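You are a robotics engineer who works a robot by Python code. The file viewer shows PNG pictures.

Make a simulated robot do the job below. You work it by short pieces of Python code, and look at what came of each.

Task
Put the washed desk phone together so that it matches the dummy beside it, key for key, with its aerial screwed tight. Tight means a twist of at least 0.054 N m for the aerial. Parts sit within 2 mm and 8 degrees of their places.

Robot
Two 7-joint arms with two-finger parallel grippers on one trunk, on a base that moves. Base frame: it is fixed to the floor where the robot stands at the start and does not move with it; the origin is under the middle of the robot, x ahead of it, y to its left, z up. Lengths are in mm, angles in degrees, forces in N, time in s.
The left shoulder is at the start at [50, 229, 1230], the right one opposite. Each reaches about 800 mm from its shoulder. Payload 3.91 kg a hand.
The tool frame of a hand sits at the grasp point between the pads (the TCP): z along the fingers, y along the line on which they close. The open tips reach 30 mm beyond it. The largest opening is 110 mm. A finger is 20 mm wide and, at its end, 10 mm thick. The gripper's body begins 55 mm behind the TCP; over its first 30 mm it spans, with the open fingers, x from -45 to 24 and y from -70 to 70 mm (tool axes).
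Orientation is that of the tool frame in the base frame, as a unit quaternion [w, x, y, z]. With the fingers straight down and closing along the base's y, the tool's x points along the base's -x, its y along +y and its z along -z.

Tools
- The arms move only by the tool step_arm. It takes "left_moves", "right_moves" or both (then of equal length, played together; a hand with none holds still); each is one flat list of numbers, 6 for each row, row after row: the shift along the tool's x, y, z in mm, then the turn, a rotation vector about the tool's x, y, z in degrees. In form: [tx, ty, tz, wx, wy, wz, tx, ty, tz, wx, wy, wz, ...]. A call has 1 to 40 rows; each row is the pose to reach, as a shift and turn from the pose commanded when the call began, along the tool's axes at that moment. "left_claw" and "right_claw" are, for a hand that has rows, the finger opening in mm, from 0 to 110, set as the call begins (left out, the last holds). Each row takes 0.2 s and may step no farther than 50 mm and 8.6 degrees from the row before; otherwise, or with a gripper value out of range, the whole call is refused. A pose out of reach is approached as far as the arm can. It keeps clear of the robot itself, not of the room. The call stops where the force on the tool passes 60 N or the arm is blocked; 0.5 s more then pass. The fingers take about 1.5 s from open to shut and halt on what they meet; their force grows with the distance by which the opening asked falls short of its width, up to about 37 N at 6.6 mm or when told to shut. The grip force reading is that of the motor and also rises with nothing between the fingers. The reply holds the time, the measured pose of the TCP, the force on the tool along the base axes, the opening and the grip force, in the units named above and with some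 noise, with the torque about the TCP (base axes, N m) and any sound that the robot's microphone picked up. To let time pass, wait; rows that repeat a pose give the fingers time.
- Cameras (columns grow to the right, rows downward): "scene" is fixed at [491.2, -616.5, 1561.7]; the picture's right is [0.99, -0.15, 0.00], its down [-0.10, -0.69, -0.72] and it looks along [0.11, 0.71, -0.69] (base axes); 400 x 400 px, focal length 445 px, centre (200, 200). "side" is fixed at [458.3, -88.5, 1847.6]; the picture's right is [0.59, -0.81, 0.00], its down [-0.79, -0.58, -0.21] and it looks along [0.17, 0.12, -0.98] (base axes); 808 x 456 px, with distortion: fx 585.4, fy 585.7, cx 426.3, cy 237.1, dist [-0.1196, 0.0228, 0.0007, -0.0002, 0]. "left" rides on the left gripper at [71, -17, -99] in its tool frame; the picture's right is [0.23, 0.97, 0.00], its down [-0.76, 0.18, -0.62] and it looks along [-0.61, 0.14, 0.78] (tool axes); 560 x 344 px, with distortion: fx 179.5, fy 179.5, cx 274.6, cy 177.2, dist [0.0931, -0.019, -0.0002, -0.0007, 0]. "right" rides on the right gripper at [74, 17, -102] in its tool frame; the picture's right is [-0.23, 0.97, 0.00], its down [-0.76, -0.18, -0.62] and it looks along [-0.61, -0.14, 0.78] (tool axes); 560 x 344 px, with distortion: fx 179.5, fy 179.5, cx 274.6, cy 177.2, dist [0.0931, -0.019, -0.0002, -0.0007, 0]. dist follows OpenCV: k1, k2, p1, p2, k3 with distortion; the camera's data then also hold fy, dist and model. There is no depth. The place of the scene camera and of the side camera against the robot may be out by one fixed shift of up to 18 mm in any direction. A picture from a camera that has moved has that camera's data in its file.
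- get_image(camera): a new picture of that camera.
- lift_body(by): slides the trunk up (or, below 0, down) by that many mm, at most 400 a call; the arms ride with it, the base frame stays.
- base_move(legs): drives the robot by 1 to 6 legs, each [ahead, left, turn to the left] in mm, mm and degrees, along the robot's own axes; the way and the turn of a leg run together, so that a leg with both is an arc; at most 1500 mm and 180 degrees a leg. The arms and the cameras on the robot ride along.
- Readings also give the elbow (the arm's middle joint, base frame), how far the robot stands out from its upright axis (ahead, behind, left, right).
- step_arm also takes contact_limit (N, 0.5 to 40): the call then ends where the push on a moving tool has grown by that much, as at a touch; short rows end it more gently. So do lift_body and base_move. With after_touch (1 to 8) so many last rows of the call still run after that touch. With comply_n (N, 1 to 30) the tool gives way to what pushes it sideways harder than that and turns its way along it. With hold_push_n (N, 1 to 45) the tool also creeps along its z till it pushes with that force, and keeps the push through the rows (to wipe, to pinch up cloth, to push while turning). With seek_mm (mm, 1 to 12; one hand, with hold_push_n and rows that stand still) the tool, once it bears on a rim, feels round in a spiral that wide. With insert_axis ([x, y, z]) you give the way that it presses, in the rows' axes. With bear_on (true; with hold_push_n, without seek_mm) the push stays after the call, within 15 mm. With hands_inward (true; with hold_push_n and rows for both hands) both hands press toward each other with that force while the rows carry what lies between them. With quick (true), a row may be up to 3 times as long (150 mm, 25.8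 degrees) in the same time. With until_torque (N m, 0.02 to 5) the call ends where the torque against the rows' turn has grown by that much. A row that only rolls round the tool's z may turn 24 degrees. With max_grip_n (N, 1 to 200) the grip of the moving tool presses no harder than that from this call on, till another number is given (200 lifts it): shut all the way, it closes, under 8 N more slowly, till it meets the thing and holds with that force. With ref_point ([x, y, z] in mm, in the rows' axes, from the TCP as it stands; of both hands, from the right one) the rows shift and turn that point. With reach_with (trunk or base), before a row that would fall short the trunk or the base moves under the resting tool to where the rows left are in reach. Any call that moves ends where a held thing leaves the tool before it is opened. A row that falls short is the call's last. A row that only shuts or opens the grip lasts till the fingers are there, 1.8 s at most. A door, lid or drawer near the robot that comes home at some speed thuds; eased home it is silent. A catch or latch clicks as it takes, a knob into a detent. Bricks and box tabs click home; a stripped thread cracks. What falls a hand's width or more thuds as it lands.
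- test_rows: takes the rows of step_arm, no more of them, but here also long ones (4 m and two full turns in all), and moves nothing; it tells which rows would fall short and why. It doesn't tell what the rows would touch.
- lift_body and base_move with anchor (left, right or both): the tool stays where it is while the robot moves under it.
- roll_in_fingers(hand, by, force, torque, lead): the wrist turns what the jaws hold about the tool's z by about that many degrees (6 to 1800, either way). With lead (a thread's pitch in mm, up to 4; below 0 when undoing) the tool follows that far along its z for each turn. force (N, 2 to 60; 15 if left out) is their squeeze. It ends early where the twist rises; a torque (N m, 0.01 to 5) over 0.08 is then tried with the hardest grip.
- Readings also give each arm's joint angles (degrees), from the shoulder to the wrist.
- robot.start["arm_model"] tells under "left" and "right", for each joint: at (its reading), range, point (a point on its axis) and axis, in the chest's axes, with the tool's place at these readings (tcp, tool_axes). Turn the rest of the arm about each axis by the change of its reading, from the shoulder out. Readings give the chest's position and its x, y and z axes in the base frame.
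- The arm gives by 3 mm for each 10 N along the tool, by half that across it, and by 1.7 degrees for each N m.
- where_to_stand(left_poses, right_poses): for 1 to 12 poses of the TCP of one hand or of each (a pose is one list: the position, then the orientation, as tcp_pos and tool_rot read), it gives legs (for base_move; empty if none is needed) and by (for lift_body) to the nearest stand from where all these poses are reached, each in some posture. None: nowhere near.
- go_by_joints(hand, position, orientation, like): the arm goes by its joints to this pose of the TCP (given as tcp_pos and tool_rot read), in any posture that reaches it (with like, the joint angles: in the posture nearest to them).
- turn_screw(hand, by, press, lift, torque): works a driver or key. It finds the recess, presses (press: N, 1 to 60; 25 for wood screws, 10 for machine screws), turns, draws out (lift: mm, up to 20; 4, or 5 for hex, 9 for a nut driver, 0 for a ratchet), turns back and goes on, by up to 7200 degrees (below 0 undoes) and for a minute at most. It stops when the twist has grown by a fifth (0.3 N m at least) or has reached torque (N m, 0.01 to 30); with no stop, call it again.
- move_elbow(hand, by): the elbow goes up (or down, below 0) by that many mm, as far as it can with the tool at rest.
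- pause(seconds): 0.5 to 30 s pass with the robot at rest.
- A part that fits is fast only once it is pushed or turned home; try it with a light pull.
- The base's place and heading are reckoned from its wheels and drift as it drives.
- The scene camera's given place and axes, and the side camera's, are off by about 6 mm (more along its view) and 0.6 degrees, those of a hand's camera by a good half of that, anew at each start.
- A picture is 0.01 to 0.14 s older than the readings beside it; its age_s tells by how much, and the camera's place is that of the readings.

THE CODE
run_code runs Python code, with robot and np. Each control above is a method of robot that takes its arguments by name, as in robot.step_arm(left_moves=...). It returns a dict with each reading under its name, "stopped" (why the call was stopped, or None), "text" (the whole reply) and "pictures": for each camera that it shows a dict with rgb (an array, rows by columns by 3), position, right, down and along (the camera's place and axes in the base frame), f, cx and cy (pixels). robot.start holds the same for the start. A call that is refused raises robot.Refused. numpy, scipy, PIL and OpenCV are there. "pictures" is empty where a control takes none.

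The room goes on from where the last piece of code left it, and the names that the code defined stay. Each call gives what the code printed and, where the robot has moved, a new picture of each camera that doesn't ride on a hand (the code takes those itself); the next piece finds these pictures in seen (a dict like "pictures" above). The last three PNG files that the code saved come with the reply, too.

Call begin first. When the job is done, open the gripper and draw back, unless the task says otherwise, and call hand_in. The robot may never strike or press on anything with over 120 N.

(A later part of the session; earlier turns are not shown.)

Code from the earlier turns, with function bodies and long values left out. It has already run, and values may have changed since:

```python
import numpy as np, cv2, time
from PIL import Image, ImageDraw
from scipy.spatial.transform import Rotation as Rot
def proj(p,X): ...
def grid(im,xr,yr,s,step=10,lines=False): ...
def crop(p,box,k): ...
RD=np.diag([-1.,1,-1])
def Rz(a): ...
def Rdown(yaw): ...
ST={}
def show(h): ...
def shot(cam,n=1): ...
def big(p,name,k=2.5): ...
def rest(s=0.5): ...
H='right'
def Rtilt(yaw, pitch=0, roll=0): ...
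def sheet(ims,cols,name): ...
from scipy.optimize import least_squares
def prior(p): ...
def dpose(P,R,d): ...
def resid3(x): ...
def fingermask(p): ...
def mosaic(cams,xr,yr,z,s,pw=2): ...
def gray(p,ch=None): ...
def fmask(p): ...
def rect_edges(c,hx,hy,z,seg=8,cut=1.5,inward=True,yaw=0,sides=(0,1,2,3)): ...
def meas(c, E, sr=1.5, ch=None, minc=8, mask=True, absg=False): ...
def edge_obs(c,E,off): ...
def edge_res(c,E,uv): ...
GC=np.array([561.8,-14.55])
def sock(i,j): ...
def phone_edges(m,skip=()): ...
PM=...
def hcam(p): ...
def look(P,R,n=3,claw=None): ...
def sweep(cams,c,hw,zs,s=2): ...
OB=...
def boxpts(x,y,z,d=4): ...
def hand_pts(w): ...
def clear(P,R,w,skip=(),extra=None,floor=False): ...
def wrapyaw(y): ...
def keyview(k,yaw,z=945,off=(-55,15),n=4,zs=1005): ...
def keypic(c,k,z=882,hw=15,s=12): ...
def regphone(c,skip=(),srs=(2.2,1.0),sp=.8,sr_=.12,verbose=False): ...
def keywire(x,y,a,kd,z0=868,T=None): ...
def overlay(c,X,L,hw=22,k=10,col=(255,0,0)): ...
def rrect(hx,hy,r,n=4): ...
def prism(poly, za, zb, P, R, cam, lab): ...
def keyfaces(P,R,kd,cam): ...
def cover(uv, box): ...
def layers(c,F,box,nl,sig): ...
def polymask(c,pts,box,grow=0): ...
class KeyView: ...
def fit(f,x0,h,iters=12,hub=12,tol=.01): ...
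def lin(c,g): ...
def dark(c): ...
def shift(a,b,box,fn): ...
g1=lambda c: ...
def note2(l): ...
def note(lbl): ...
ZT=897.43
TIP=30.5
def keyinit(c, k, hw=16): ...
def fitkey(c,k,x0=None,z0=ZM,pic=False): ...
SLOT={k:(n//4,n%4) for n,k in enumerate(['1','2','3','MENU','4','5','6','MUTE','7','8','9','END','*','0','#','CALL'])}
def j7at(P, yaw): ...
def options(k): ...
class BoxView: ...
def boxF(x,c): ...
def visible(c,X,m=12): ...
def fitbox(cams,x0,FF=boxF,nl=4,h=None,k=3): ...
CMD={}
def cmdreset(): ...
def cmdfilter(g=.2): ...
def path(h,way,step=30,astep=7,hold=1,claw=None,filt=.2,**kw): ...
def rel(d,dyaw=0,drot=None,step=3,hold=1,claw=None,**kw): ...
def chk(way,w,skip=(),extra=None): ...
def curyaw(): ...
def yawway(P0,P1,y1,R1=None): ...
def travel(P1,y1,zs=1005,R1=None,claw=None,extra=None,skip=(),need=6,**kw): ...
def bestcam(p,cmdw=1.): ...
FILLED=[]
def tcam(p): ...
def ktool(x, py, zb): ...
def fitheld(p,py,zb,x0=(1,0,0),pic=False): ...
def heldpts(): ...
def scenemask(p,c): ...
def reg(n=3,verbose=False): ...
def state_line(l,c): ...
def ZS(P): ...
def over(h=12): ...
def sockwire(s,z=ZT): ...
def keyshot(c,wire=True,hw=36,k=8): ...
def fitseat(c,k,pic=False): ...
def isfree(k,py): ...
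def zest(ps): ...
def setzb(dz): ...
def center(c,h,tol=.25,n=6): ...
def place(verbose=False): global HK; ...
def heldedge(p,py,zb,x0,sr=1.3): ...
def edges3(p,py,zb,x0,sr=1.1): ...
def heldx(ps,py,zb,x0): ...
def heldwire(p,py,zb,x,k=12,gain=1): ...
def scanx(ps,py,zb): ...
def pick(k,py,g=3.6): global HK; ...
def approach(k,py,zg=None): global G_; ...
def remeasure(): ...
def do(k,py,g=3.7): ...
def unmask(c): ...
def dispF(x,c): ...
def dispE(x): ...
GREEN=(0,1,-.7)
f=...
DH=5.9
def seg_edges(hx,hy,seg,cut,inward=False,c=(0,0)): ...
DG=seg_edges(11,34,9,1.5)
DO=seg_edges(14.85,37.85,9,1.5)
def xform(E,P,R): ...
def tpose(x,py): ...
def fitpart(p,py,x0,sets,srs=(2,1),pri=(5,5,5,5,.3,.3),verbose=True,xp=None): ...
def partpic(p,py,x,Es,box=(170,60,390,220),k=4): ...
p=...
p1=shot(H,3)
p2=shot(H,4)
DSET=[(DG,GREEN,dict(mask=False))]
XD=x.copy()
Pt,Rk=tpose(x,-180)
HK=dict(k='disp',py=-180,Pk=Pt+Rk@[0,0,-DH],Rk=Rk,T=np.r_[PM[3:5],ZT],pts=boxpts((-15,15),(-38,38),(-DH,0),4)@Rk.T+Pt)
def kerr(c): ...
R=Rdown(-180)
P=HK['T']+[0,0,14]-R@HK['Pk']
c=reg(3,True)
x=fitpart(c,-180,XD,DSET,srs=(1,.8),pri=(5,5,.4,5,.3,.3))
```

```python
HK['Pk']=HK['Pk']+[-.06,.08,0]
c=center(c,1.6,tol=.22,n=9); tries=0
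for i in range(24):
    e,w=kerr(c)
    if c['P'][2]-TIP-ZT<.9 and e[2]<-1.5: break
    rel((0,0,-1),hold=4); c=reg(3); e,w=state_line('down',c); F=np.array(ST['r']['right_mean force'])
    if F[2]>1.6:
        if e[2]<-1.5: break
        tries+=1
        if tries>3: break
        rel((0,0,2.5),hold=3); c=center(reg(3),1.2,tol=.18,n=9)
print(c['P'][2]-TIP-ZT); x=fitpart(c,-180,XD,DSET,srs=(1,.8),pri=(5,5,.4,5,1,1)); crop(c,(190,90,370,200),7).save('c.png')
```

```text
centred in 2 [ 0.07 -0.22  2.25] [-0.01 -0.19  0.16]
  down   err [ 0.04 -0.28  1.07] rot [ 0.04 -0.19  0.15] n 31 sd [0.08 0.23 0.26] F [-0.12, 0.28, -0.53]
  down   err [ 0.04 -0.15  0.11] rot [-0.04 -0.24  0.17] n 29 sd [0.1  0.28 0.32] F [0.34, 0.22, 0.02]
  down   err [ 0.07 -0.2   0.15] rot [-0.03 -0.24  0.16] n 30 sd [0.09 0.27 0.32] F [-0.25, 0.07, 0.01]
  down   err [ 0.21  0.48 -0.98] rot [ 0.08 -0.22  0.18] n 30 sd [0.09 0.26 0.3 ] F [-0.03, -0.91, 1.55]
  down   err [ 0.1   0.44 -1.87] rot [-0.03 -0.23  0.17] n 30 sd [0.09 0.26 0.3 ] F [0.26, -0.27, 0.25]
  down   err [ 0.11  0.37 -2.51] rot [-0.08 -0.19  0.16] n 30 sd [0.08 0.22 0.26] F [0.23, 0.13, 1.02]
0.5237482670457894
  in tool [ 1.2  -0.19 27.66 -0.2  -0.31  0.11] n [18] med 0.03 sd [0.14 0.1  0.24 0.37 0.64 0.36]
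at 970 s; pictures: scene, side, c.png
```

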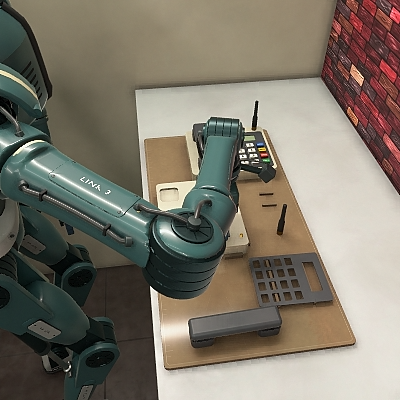

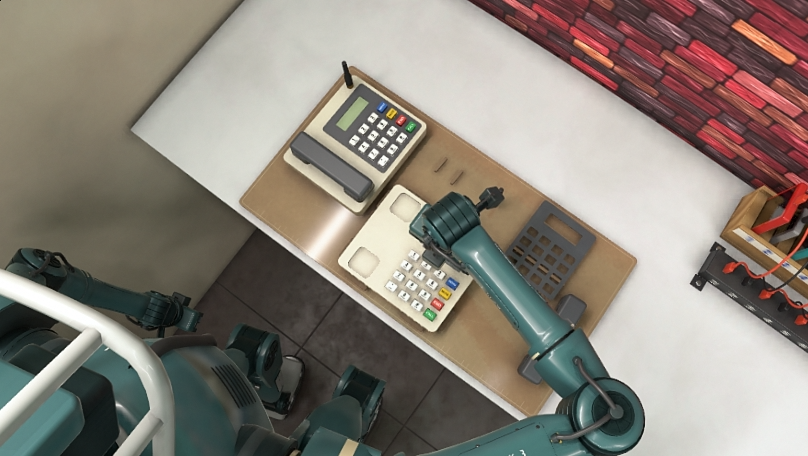

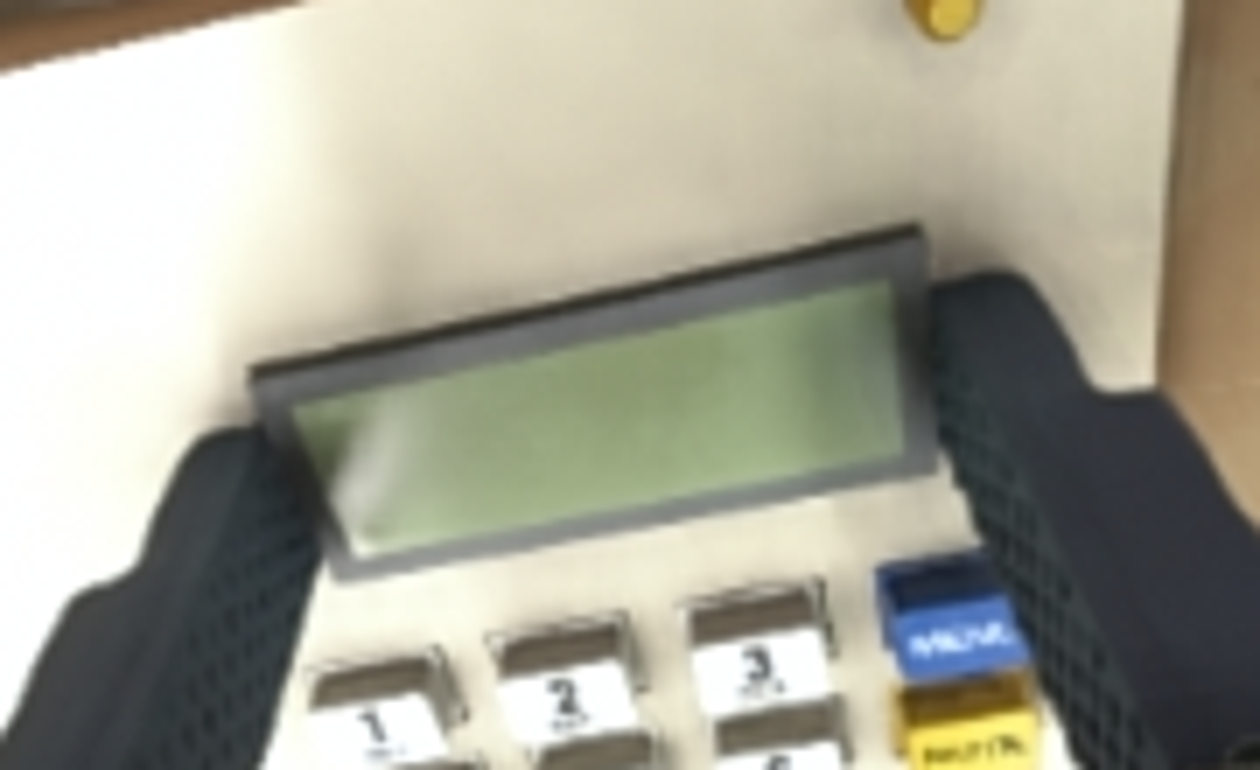

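```python
rel((0,0,0),hold=5,claw=81); rel((0,0,14),step=5,hold=3); HK={}; FILLED.append('disp')
c=reg(4,True); x=fitpart(c,-180,[1,0,c['P'][2]-ZT,0,0,0],DSET,srs=(2,1),pri=(5,5,5,5,2,2))
Pt,Rk=tpose(x,-180); print('display top',c['P']+c['Rt']@Pt-np.r_[PM[3:5],ZT],np.degrees(Rot.from_matrix(c['Rt']@Rk).as_rotvec()))
crop(c,(190,70,370,180),6).save('d.png')
pv=[]
for P,y,R1 in (((745,-165,975),0,None),((790,-165,985),0,None),((722,-205,975),-90,None),((690,-135,975),-180,None),((640,-150,950),0,Rtilt(0,-25))):
    travel(P,y,zs=1000,claw=60,R1=R1); rest(.5); pv.append(reg(3,True))
sheet([p['rgb'][:240] for p in pv],3,'c.png')
```

```text
reg n 29 med 0.05 d [-0.14 -0.74  1.07 -0.1  -0.09  0.18] sd [0.11 0.27 0.29]
  in tool [ 1.74 -0.33 43.84 -0.34 -0.49  0.15] n [18] med 0.02 sd [0.2  0.13 0.41 0.48 0.98 0.5 ]
display top [ 0.12  0.39 -0.02] [-0.58 -0.25  0.51]
reg n 30 med 0.03 d [-0.03 -1.27  1.67 -0.05 -0.1   0.11] sd [0.41 0.22 0.77]
reg n 17 med 0.05 d [-0.48 -0.17 -0.79 -0.08  0.02  0.05] sd [0.97 0.4  0.74]
at 1001 s; pictures: scene, side, d.png, c.png
```

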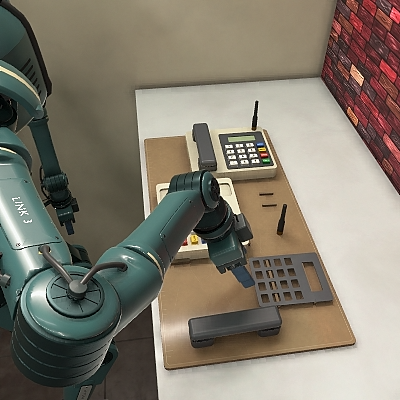

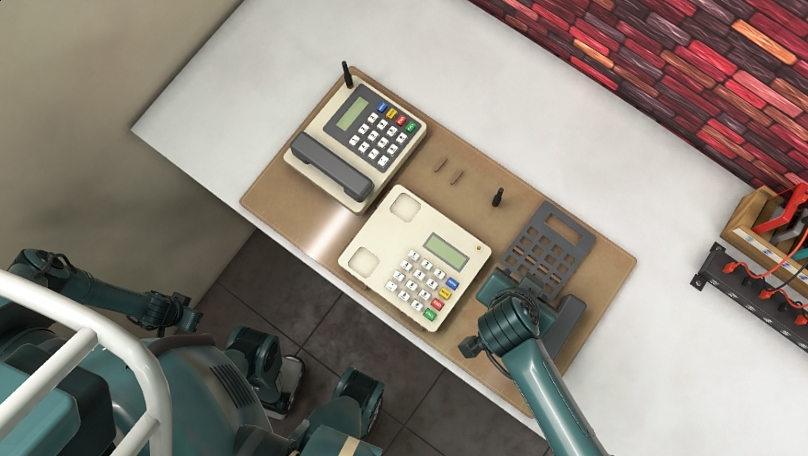

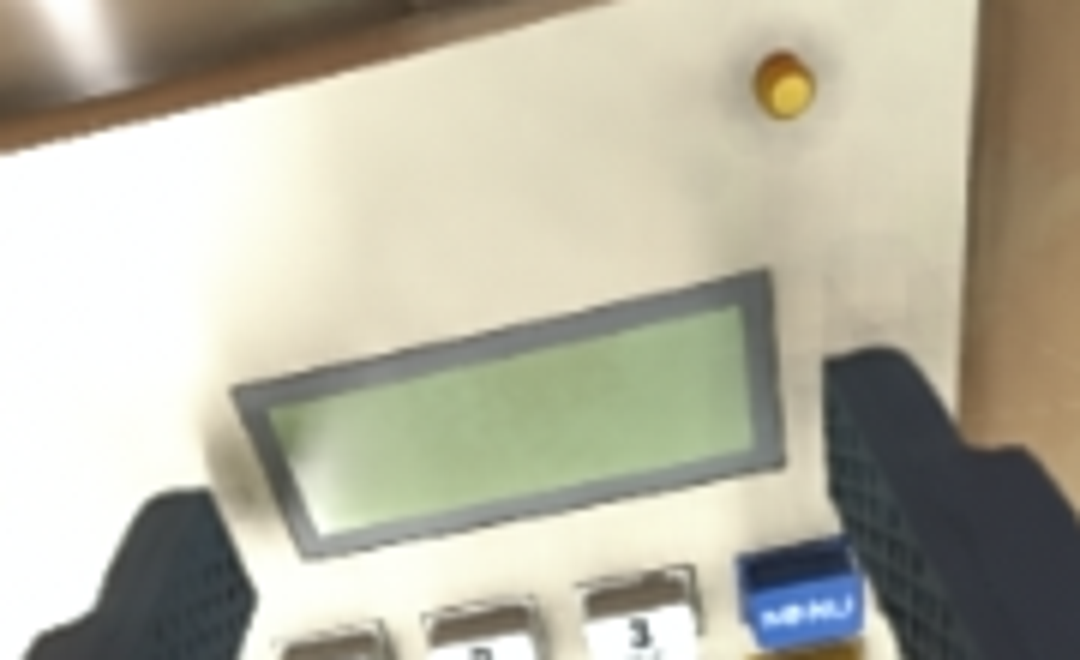

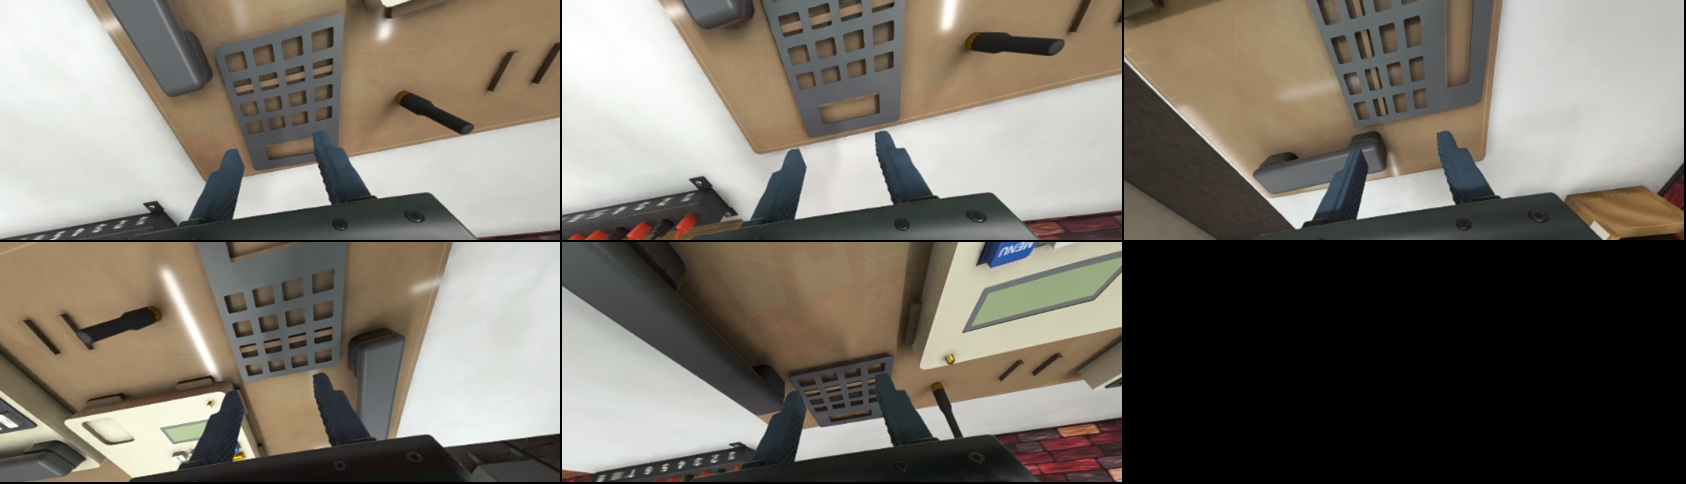

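```python
pq=[unmask(c) for c in pv]
for ctr in ((720,-150),(700,-150),(745,-150)): print(sweep(pq[:4],ctr,(12,25),np.arange(870,886,.25)))
xr=(655,825);yr=(-225,-80)
a=grid(mosaic(pq[:2],xr,yr,878,6,3),xr,yr,6,10); b=grid(mosaic(pq[2:4],xr,yr,878,6,3),xr,yr,6,10)
sheet([a,b],2,'o.png')
sheet([crop(pv[4],(215,100,345,195),7),crop(pv[3],(200,50,360,150),5.7)],2,'c.png')
```

```text
(877.0, 0.83, 4)
(876.5, 0.84, 3)
(877.75, 0.79, 4)
at 1001 s; pictures: o.png, c.png
```

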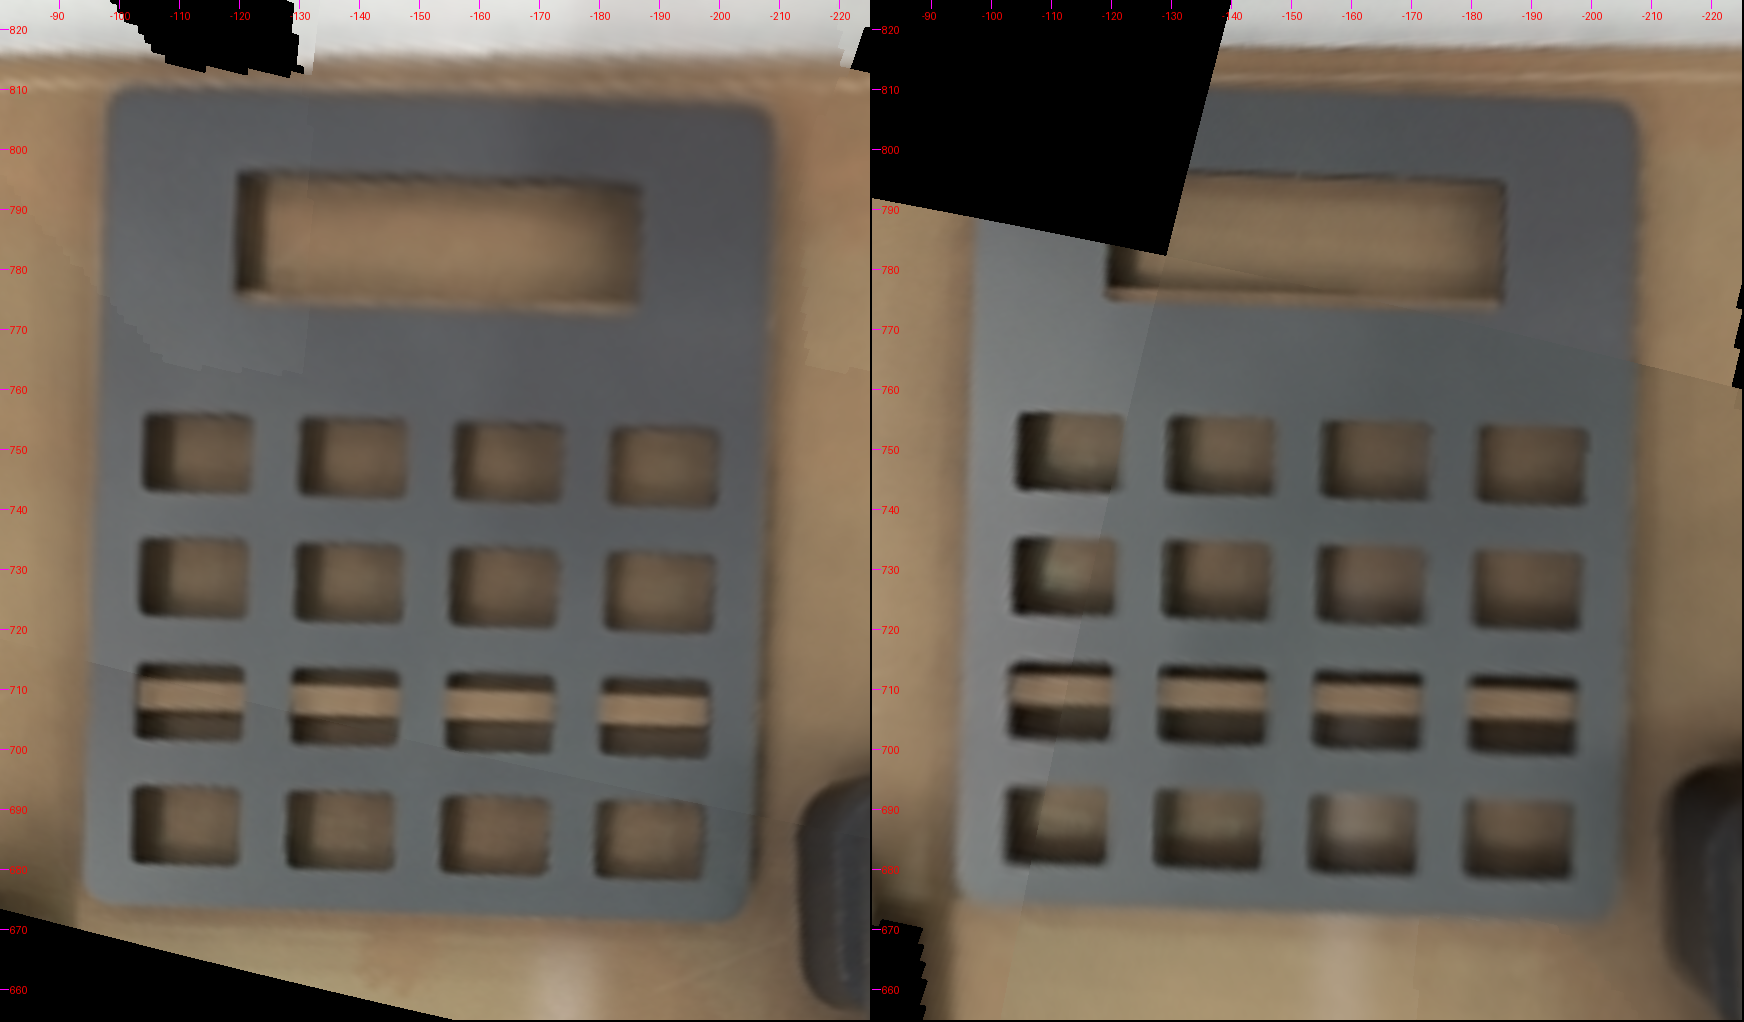

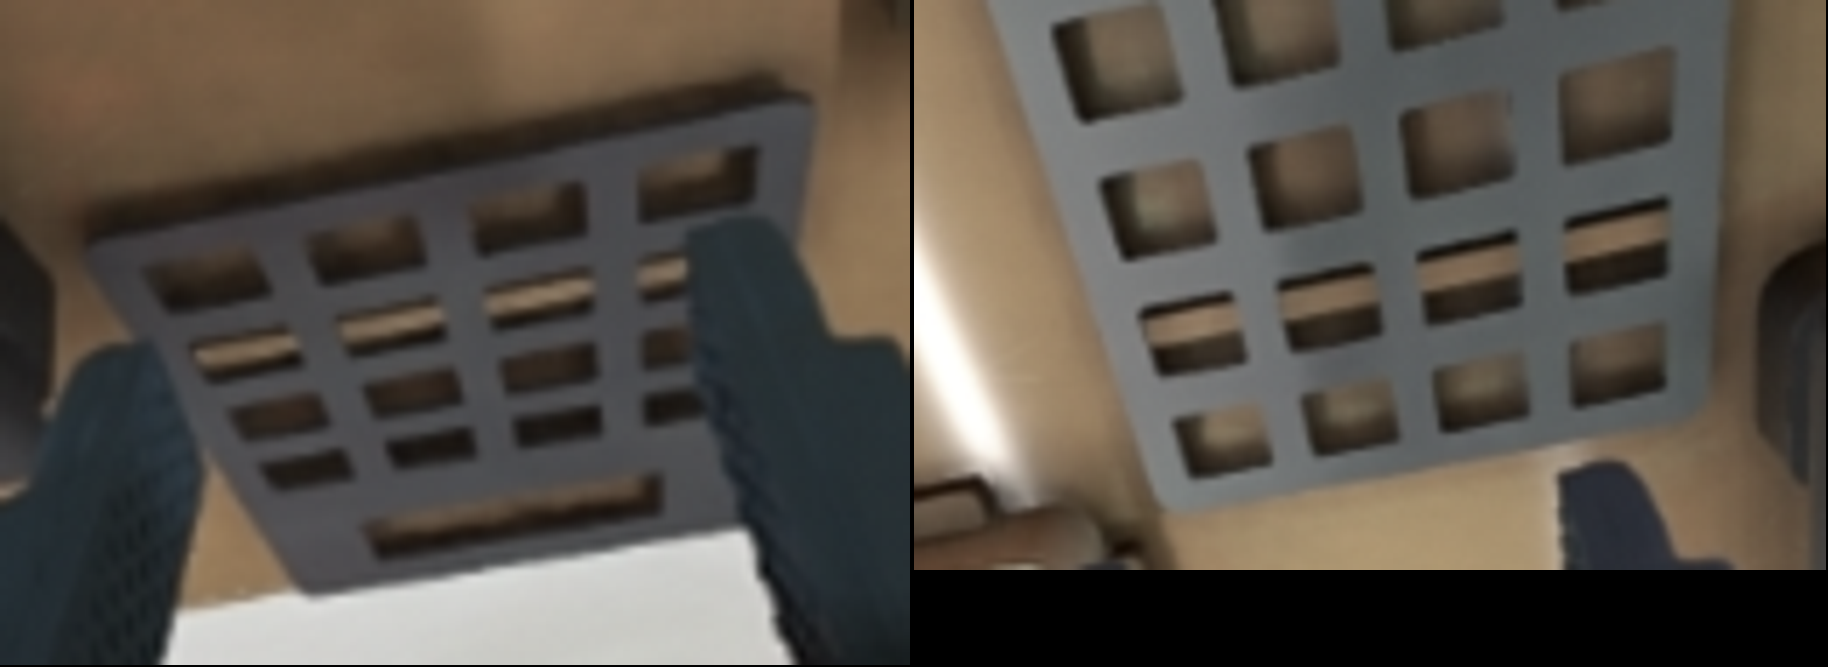

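```python
def plateE(m):
    Eh=[e for i in range(4) for j in range(4) for e in rect_edges(sock(i,j)-GC,m[0],m[1],0,seg=20,cut=2)]
    Ew=rect_edges((m[2],0),m[3],m[4],0,seg=11.3,cut=2)
    Eo=rect_edges((m[5],0),m[6],m[7],0,seg=12.7,cut=7,inward=False)
    return np.array(Eh+Ew),np.array(Eo)
BLUE=(0,0,1); BR=(-1,0,1)
PL=np.array([6.6,9.1,68,11,34,24,68,55.7]); PX=np.array([717.3,-151,-1.5,877.])
for sr in (2,1,1):
    A,B=plateE(PL); O=[]
    if sr==2: dd=np.zeros((4,3))
    for c,d in zip(pq[:4],dd):
        P=np.r_[PX[:2],PX[3]]+d; At=xform(A,P,Rz(PX[2])); Bt=xform(B,P,Rz(PX[2]))
        o1,s1,k1=meas(c,At,sr,ch=BLUE,minc=8); o2,s2,k2=meas(c,Bt,sr,ch=BR,minc=8)
        # only outline edges whose wall faces away from the camera
        k2&=((Bt[:,0]-c['position'])*Bt[:,2]).sum(1)>0
        O.append((k1,edge_obs(c,At,o1)[k1],k2,edge_obs(c,Bt,o2)[k2]))
    def f(x):
        A,B=plateE(x[4:12]); o=[x[12:]/.6*.15]
        for c,(k1,u1,k2,u2),d in zip(pq[:4],O,x[12:].reshape(4,3)):
            P=np.r_[x[:2],x[3]]+d; o+=[edge_res(c,xform(A[k1],P,Rz(x[2])),u1),edge_res(c,xform(B[k2],P,Rz(x[2])),u2)]
        return np.concatenate(o)
    s=least_squares(f,np.r_[PX,PL,dd.ravel()],loss='soft_l1',f_scale=.15); PX=s.x[:4];PL=s.x[4:12];dd=s.x[12:].reshape(4,3)
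    print(PX,PL,np.median(np.abs(s.fun)),[(a.sum(),b.sum()) for a,_,b,_ in O])
print(dd); print('grip span',PL[2]-PL[3]-(PL[5]-PL[6]),'grip centre',(PL[2]-PL[3]+PL[5]-PL[6])/2)
```

```text
Traceback (most recent call last):
  File "code89", line 23, in <module>
    s=least_squares(f,np.r_[PX,PL,dd.ravel()],loss='soft_l1',f_scale=.15); PX=s.x[:4];PL=s.x[4:12];dd=s.x[12:].reshape(4,3)
  File "code89", line 21, in f
    P=np.r_[x[:2],x[3]]+d; o+=[edge_res(c,xform(A[k1],P,Rz(x[2])),u1),edge_res(c,xform(B[k2],P,Rz(x[2])),u2)]
                                                ~^^^^
IndexError: boolean index did not match indexed array along axis 0; size of axis is 78 but size of corresponding boolean axis is 80
at 1001 s; pictures: none, as the robot has not moved
```

```python
def rectn(c,hx,hy,nx,ny,cut,inward=True):
    E=[]; c=np.array([c[0],c[1],0.])
    for n,t,hn,ht,k in [((1,0),(0,1),hx,hy,ny),((-1,0),(0,1),hx,hy,ny),((0,1),(1,0),hy,hx,nx),((0,-1),(1,0),hy,hx,nx)]:
        n=np.r_[n,0.];t=np.r_[t,0.]; b=np.linspace(-(ht-cut),ht-cut,k+1)
        E+=[[c+n*hn+t*a0,c+n*hn+t*a1,-n if inward else n] for a0,a1 in zip(b[:-1],b[1:])]
    return E
def plateE(m):
    Eh=[e for i in range(4) for j in range(4) for e in rectn(sock(i,j)-GC,m[0],m[1],1,1,2)]
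    return np.array(Eh+rectn((m[2],0),m[3],m[4],2,6,2)),np.array(rectn((m[5],0),m[6],m[7],10,8,7,False))
PL=np.array([6.6,9.1,68,11,34,24,68,55.7]); PX=np.array([717.3,-151,-1.5,877.])
for sr in (2,1,1):
    A,B=plateE(PL); O=[]
    if sr==2: dd=np.zeros((4,3))
    for c,d in zip(pq[:4],dd):
        P=np.r_[PX[:2],PX[3]]+d; At=xform(A,P,Rz(PX[2])); Bt=xform(B,P,Rz(PX[2]))
        o1,s1,k1=meas(c,At,sr,ch=BLUE,minc=8); o2,s2,k2=meas(c,Bt,sr,ch=BR,minc=8)
        k2&=((Bt[:,0]-c['position'])*Bt[:,2]).sum(1)>0
        O.append((k1,edge_obs(c,At,o1)[k1],k2,edge_obs(c,Bt,o2)[k2]))
    s=least_squares(f,np.r_[PX,PL,dd.ravel()],loss='soft_l1',f_scale=.15); PX=s.x[:4];PL=s.x[4:12];dd=s.x[12:].reshape(4,3)
    print(PX,PL,np.median(np.abs(s.fun)),[(int(a.sum()),int(b.sum())) for a,_,b,_ in O])
print(dd); print('grip span',PL[2]-PL[3]-(PL[5]-PL[6]),'grip centre',(PL[2]-PL[3]+PL[5]-PL[6])/2)
```

```text
[ 717.23 -150.62   -1.77  876.6 ] [ 6.65  9.14 69.02 10.3  34.12 24.   68.94 56.13] 0.07075330288148321 [(72, 22), (58, 24), (60, 22), (67, 19)]
[ 717.23 -150.62   -1.77  876.59] [ 6.65  9.14 69.03 10.28 34.11 23.99 68.95 56.13] 0.06609994863180675 [(72, 22), (57, 24), (61, 22), (67, 20)]
[ 717.23 -150.62   -1.77  876.59] [ 6.65  9.14 69.03 10.28 34.11 23.99 68.95 56.13] 0.06612627405719958 [(72, 22), (57, 24), (61, 22), (67, 20)]
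[[ 0.57 -0.03 -0.39]
 [-0.39 -0.34  0.85]
 [ 0.24  0.77  0.01]
 [-0.36 -0.15 -0.18]]
grip span 103.69912348469423 grip centre 6.8985925760151545
at 1001 s; pictures: none, as the robot has not moved
```

```python
PL=np.array([6.65,9.14,68.1,11.15,34.11,24,68.95,56.1]); PA,PB=plateE(PL)
keep=~((np.abs(PA[:,0,0]-(PL[2]-PL[3]))<.01)&(PA[:,2,0]>.5)); PA2=PA[keep]
PSET=[(PA2,BLUE,{})]
Pg=np.r_[PX[:2],0]+Rz(PX[2])@[6,0,0]; Pg[2]=876.6+TIP+8
travel(Pg,-90+PX[2],zs=1005,claw=108,skip=('plate',)); rest(.5); show(H)
p=shot(H,3); x=fitpart(p,-90,[0,-6,TIP+8,0,0,0],PSET,pri=(5,5,5,5,1,1))
partpic(p,-90,x,(PA,PB),(130,0,430,210),5).save('c.png')
```

```text
right [ 724.1 -149.3  915. ] yaw -91.8 tilt [0.08 0.08] F [-0.2, -1.1, -0.6] [-0.1, 0.09, 0.09] w 108.2 gf 0.0 q [72.1, 62.5, -87.6, 89.4, -98.2, 76.4, -45.5] chest [172.7, 92.0, 1226.1]
  in tool [-0.27 -7.78 38.79  0.01  0.12 -0.11] n [69] med 0.07 sd [0.05 0.03 0.09 0.05 0.12 0.11]
at 1007 s; pictures: scene, side, c.png
```

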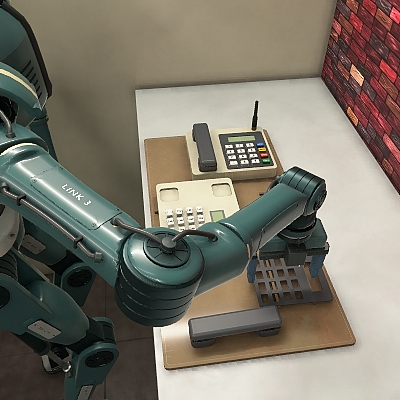

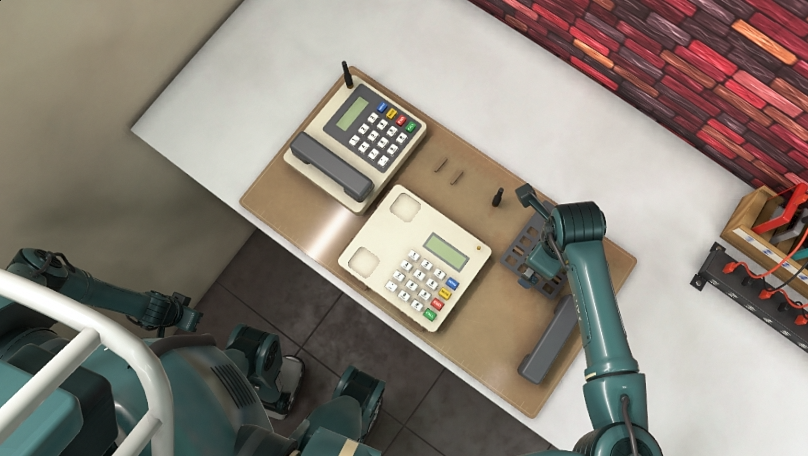

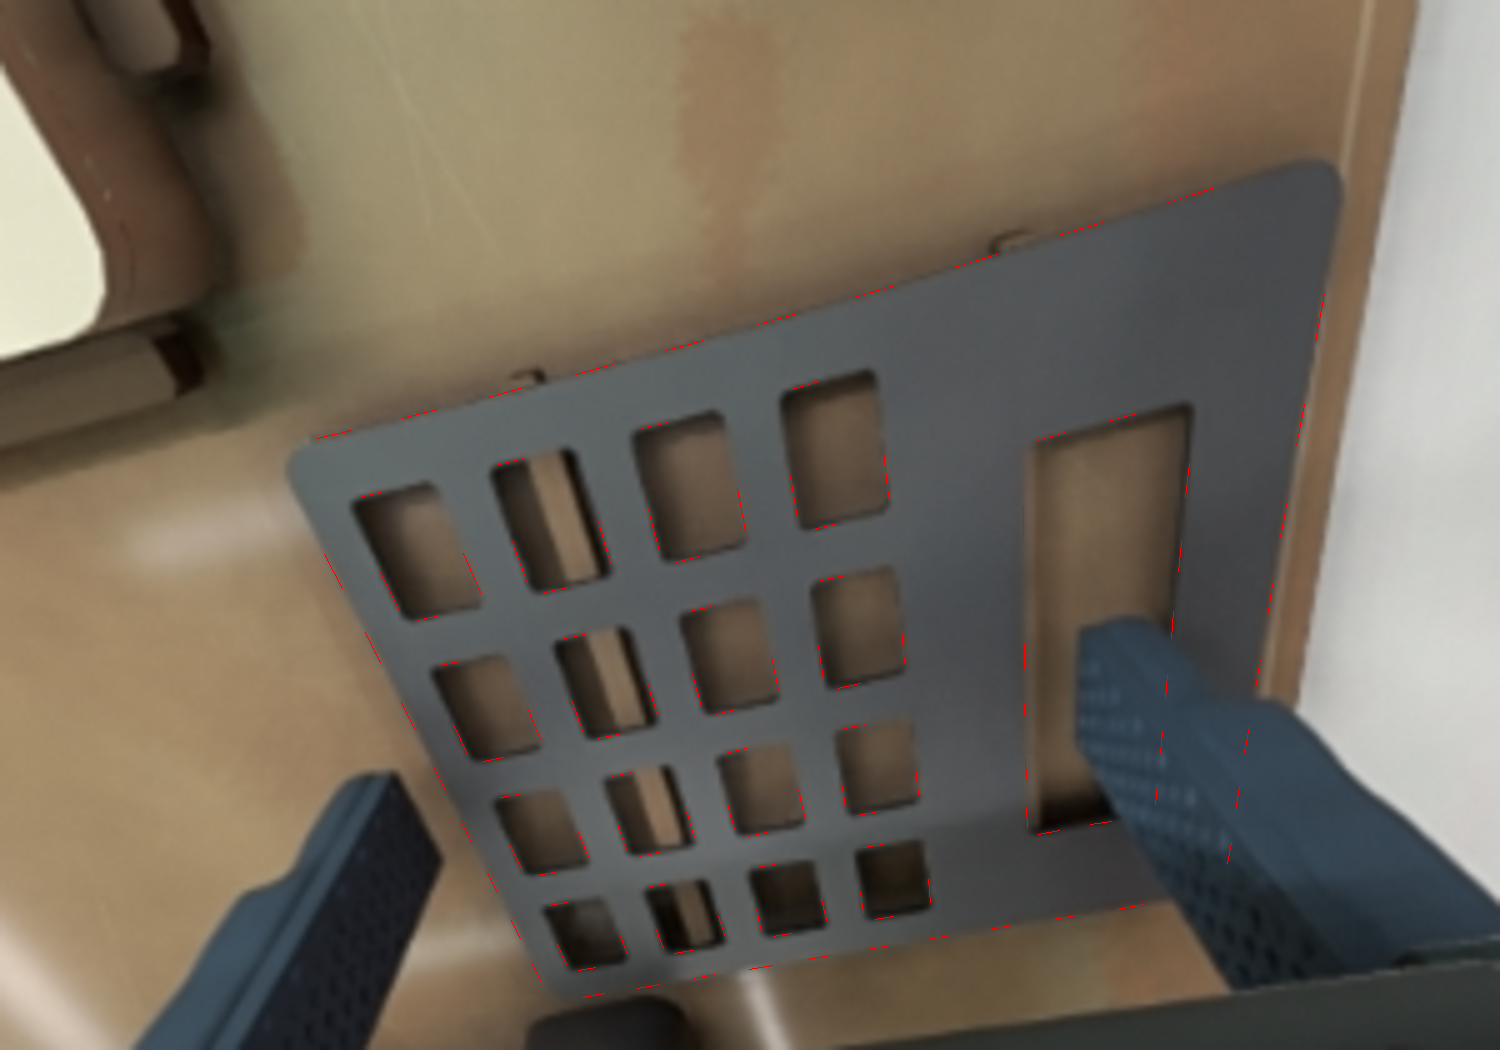

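```python
def pfit(x,n=3,**kw):
    global p
    p=shot(H,n); return fitpart(p,-90,x,PSET,pri=(5,5,5,5,1,1),**kw)
R=CMD['R']; rel(R@[x[0],x[1]+6,0]+[0,0,-(x[2]-33)],hold=3); x=pfit([0,-6,33,0,0,0])
for it in range(8):
    dy=x[1]+6; dz=x[2]-29.2
    if abs(dy)<.55 and abs(dz)<.55: break
    d=R@[0,dy if abs(dy)>=.45 else 0,0]+[0,0,-np.clip(dz,-1,1.2) if abs(dz)>=.55 else 0]
    rel(d,hold=4); x=pfit(x+[0,-(R.T@d)[1],d[2],0,0,0]); print('   F',ST['r']['right_mean force'])
    if ST['r']['right_mean force'][2]>1.5: break
partpic(p,-90,x,(),(130,0,430,210),5).save('c.png')
```

```text
in tool [-0.43 -5.51 32.66  0.04  0.14 -0.14] n [68] med 0.06 sd [0.05 0.03 0.1  0.05 0.12 0.11]
  in tool [ 0.53 -6.36 31.71  0.05  0.15 -0.17] n [68] med 0.08 sd [0.05 0.03 0.09 0.04 0.11 0.1 ]
   F [0.5, 0.11, -0.08]
  in tool [ 0.55 -6.34 30.66  0.06  0.19 -0.1 ] n [68] med 0.08 sd [0.05 0.03 0.09 0.04 0.11 0.1 ]
   F [0.38, 0.01, -0.09]
  in tool [ 0.47 -6.3  29.6   0.05  0.17 -0.1 ] n [68] med 0.08 sd [0.05 0.03 0.09 0.04 0.11 0.1 ]
   F [0.15, -0.09, -0.07]
at 1011 s; pictures: scene, side, c.png
```

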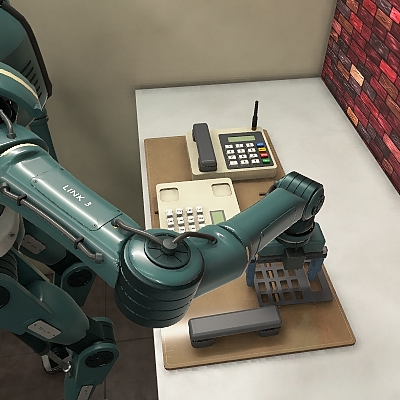

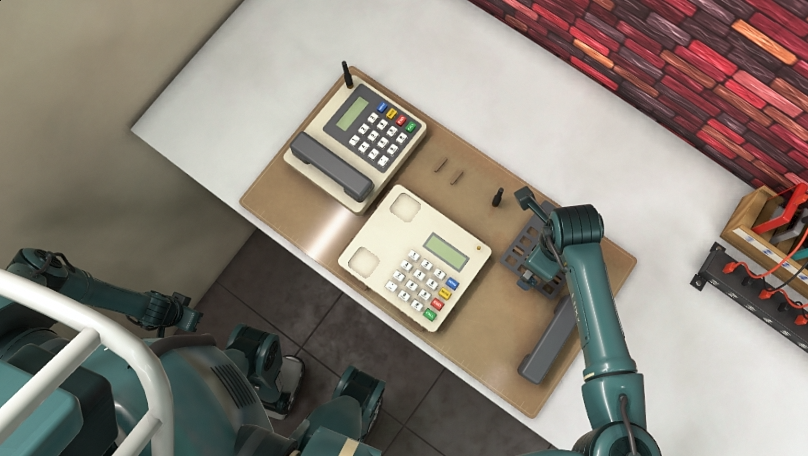

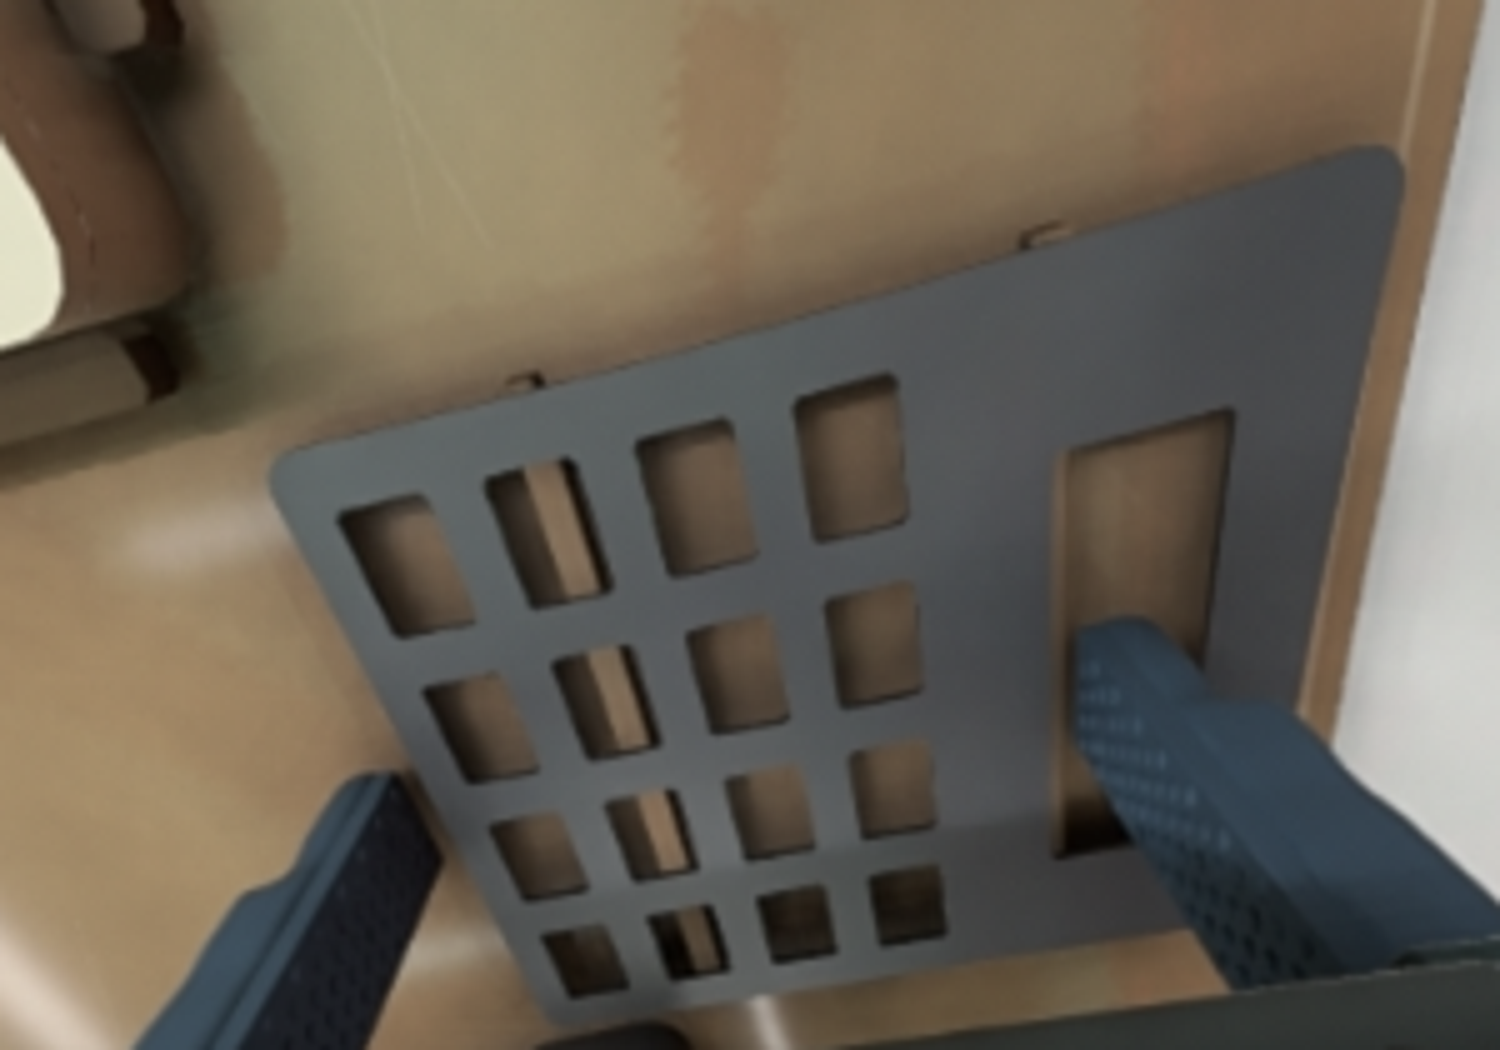

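```python
rel((0,0,0),hold=5,claw=102.9); show(H); x=pfit(x)
for it in range(5):
    rel((0,0,-.7),hold=4); x=pfit(x+[0,0,-.5,0,0,0]); F=ST['r']['right_mean force']; print('   F',F,ST['r']['right_ft_torque'])
    if F[2]>1.2 or x[2]<27.3: break
```

```text
right [ 722.2 -150.4  904.9] yaw -91.8 tilt [0.08 0.08] F [0.2, 0.7, -0.6] [-0.04, 0.0, -0.06] w 102.8 gf 0.1 q [71.1, 62.3, -87.9, 89.1, -98.7, 75.2, -45.5] chest [172.7, 92.0, 1226.1]
  in tool [ 0.46 -6.3  29.6   0.05  0.17 -0.1 ] n [68] med 0.08 sd [0.05 0.03 0.09 0.04 0.11 0.1 ]
  in tool [ 0.4  -6.04 28.83  0.18  0.23 -0.1 ] n [68] med 0.07 sd [0.05 0.03 0.09 0.04 0.11 0.1 ]
   F [-0.31, 0.11, 0.81] [0.01, -0.02, -0.01]
  in tool [ 0.36 -6.04 28.81  0.19  0.23 -0.11] n [68] med 0.08 sd [0.05 0.03 0.09 0.04 0.11 0.1 ]
   F [-0.34, -0.04, 0.7] [-0.02, -0.01, -0.01]
  in tool [ 0.34 -6.07 28.63  0.17  0.38 -0.09] n [68] med 0.08 sd [0.05 0.03 0.09 0.04 0.11 0.1 ]
   F [-0.5, -0.06, 2.15] [-0.01, -0.11, -0.03]
at 1016 s; pictures: scene, side
```

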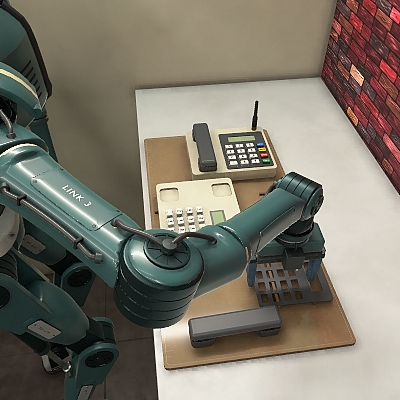

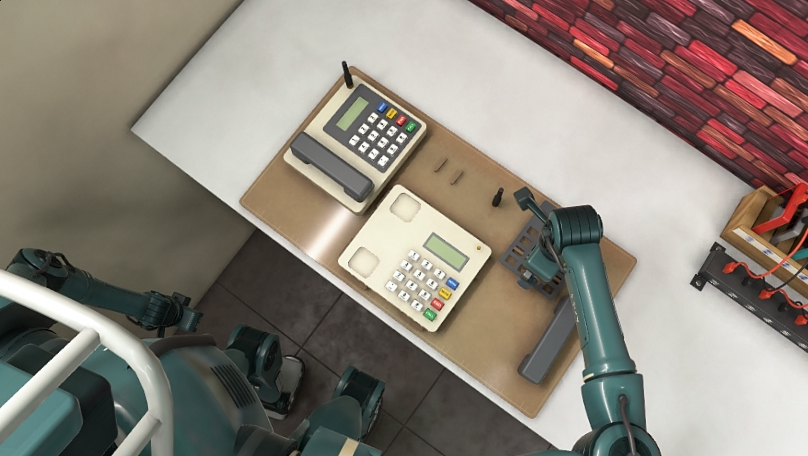

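```python
rel((0,0,0),hold=8,claw=0,max_grip_n=16); show(H); x=pfit(x)
rel((0,0,4),step=1,hold=5); show(H); x=pfit(x)
rest(3); show(H); x=pfit(x)
partpic(p,-90,x,(),(130,0,430,210),4).save('c.png')
```

```text
right [ 722.1 -150.9  904.2] yaw -91.9 tilt [ 0.16 -0.  ] F [0.1, -0.4, 2.8] [-0.36, -0.09, 2.84] w 101.9 gf 14.2 q [71.0, 62.3, -87.9, 89.2, -98.9, 75.0, -45.3] chest [172.4, 92.1, 1226.1]
  in tool [ 0.32 -6.11 28.5   0.16  0.3  -0.1 ] n [68] med 0.07 sd [0.05 0.03 0.09 0.04 0.11 0.1 ]
right [ 722.6 -150.4  908.1] yaw -91.9 tilt [0. 0.] F [-0.8, -0.4, -0.4] [-0.15, 0.22, -0.11] w 101.9 gf 14.8 q [71.2, 62.4, -87.8, 89.2, -98.5, 75.6, -45.4] chest [172.7, 92.0, 1226.1]
  in tool [ 0.33 -6.1  28.48  0.17  0.33 -0.08] n [68] med 0.05 sd [0.04 0.03 0.08 0.04 0.1  0.09]
right [ 722.6 -150.3  908. ] yaw -91.9 tilt [0. 0.] F [-0.6, 0.8, 0.0] [-0.12, 0.09, -0.3] w 101.9 gf 14.5 q [71.2, 62.4, -87.8, 89.2, -98.5, 75.5, -45.4] chest [172.7, 92.0, 1226.1]
  in tool [ 0.32 -6.1  28.5   0.17  0.34 -0.09] n [68] med 0.05 sd [0.04 0.03 0.08 0.04 0.1  0.09]
at 1023 s; pictures: scene, side, c.png
```

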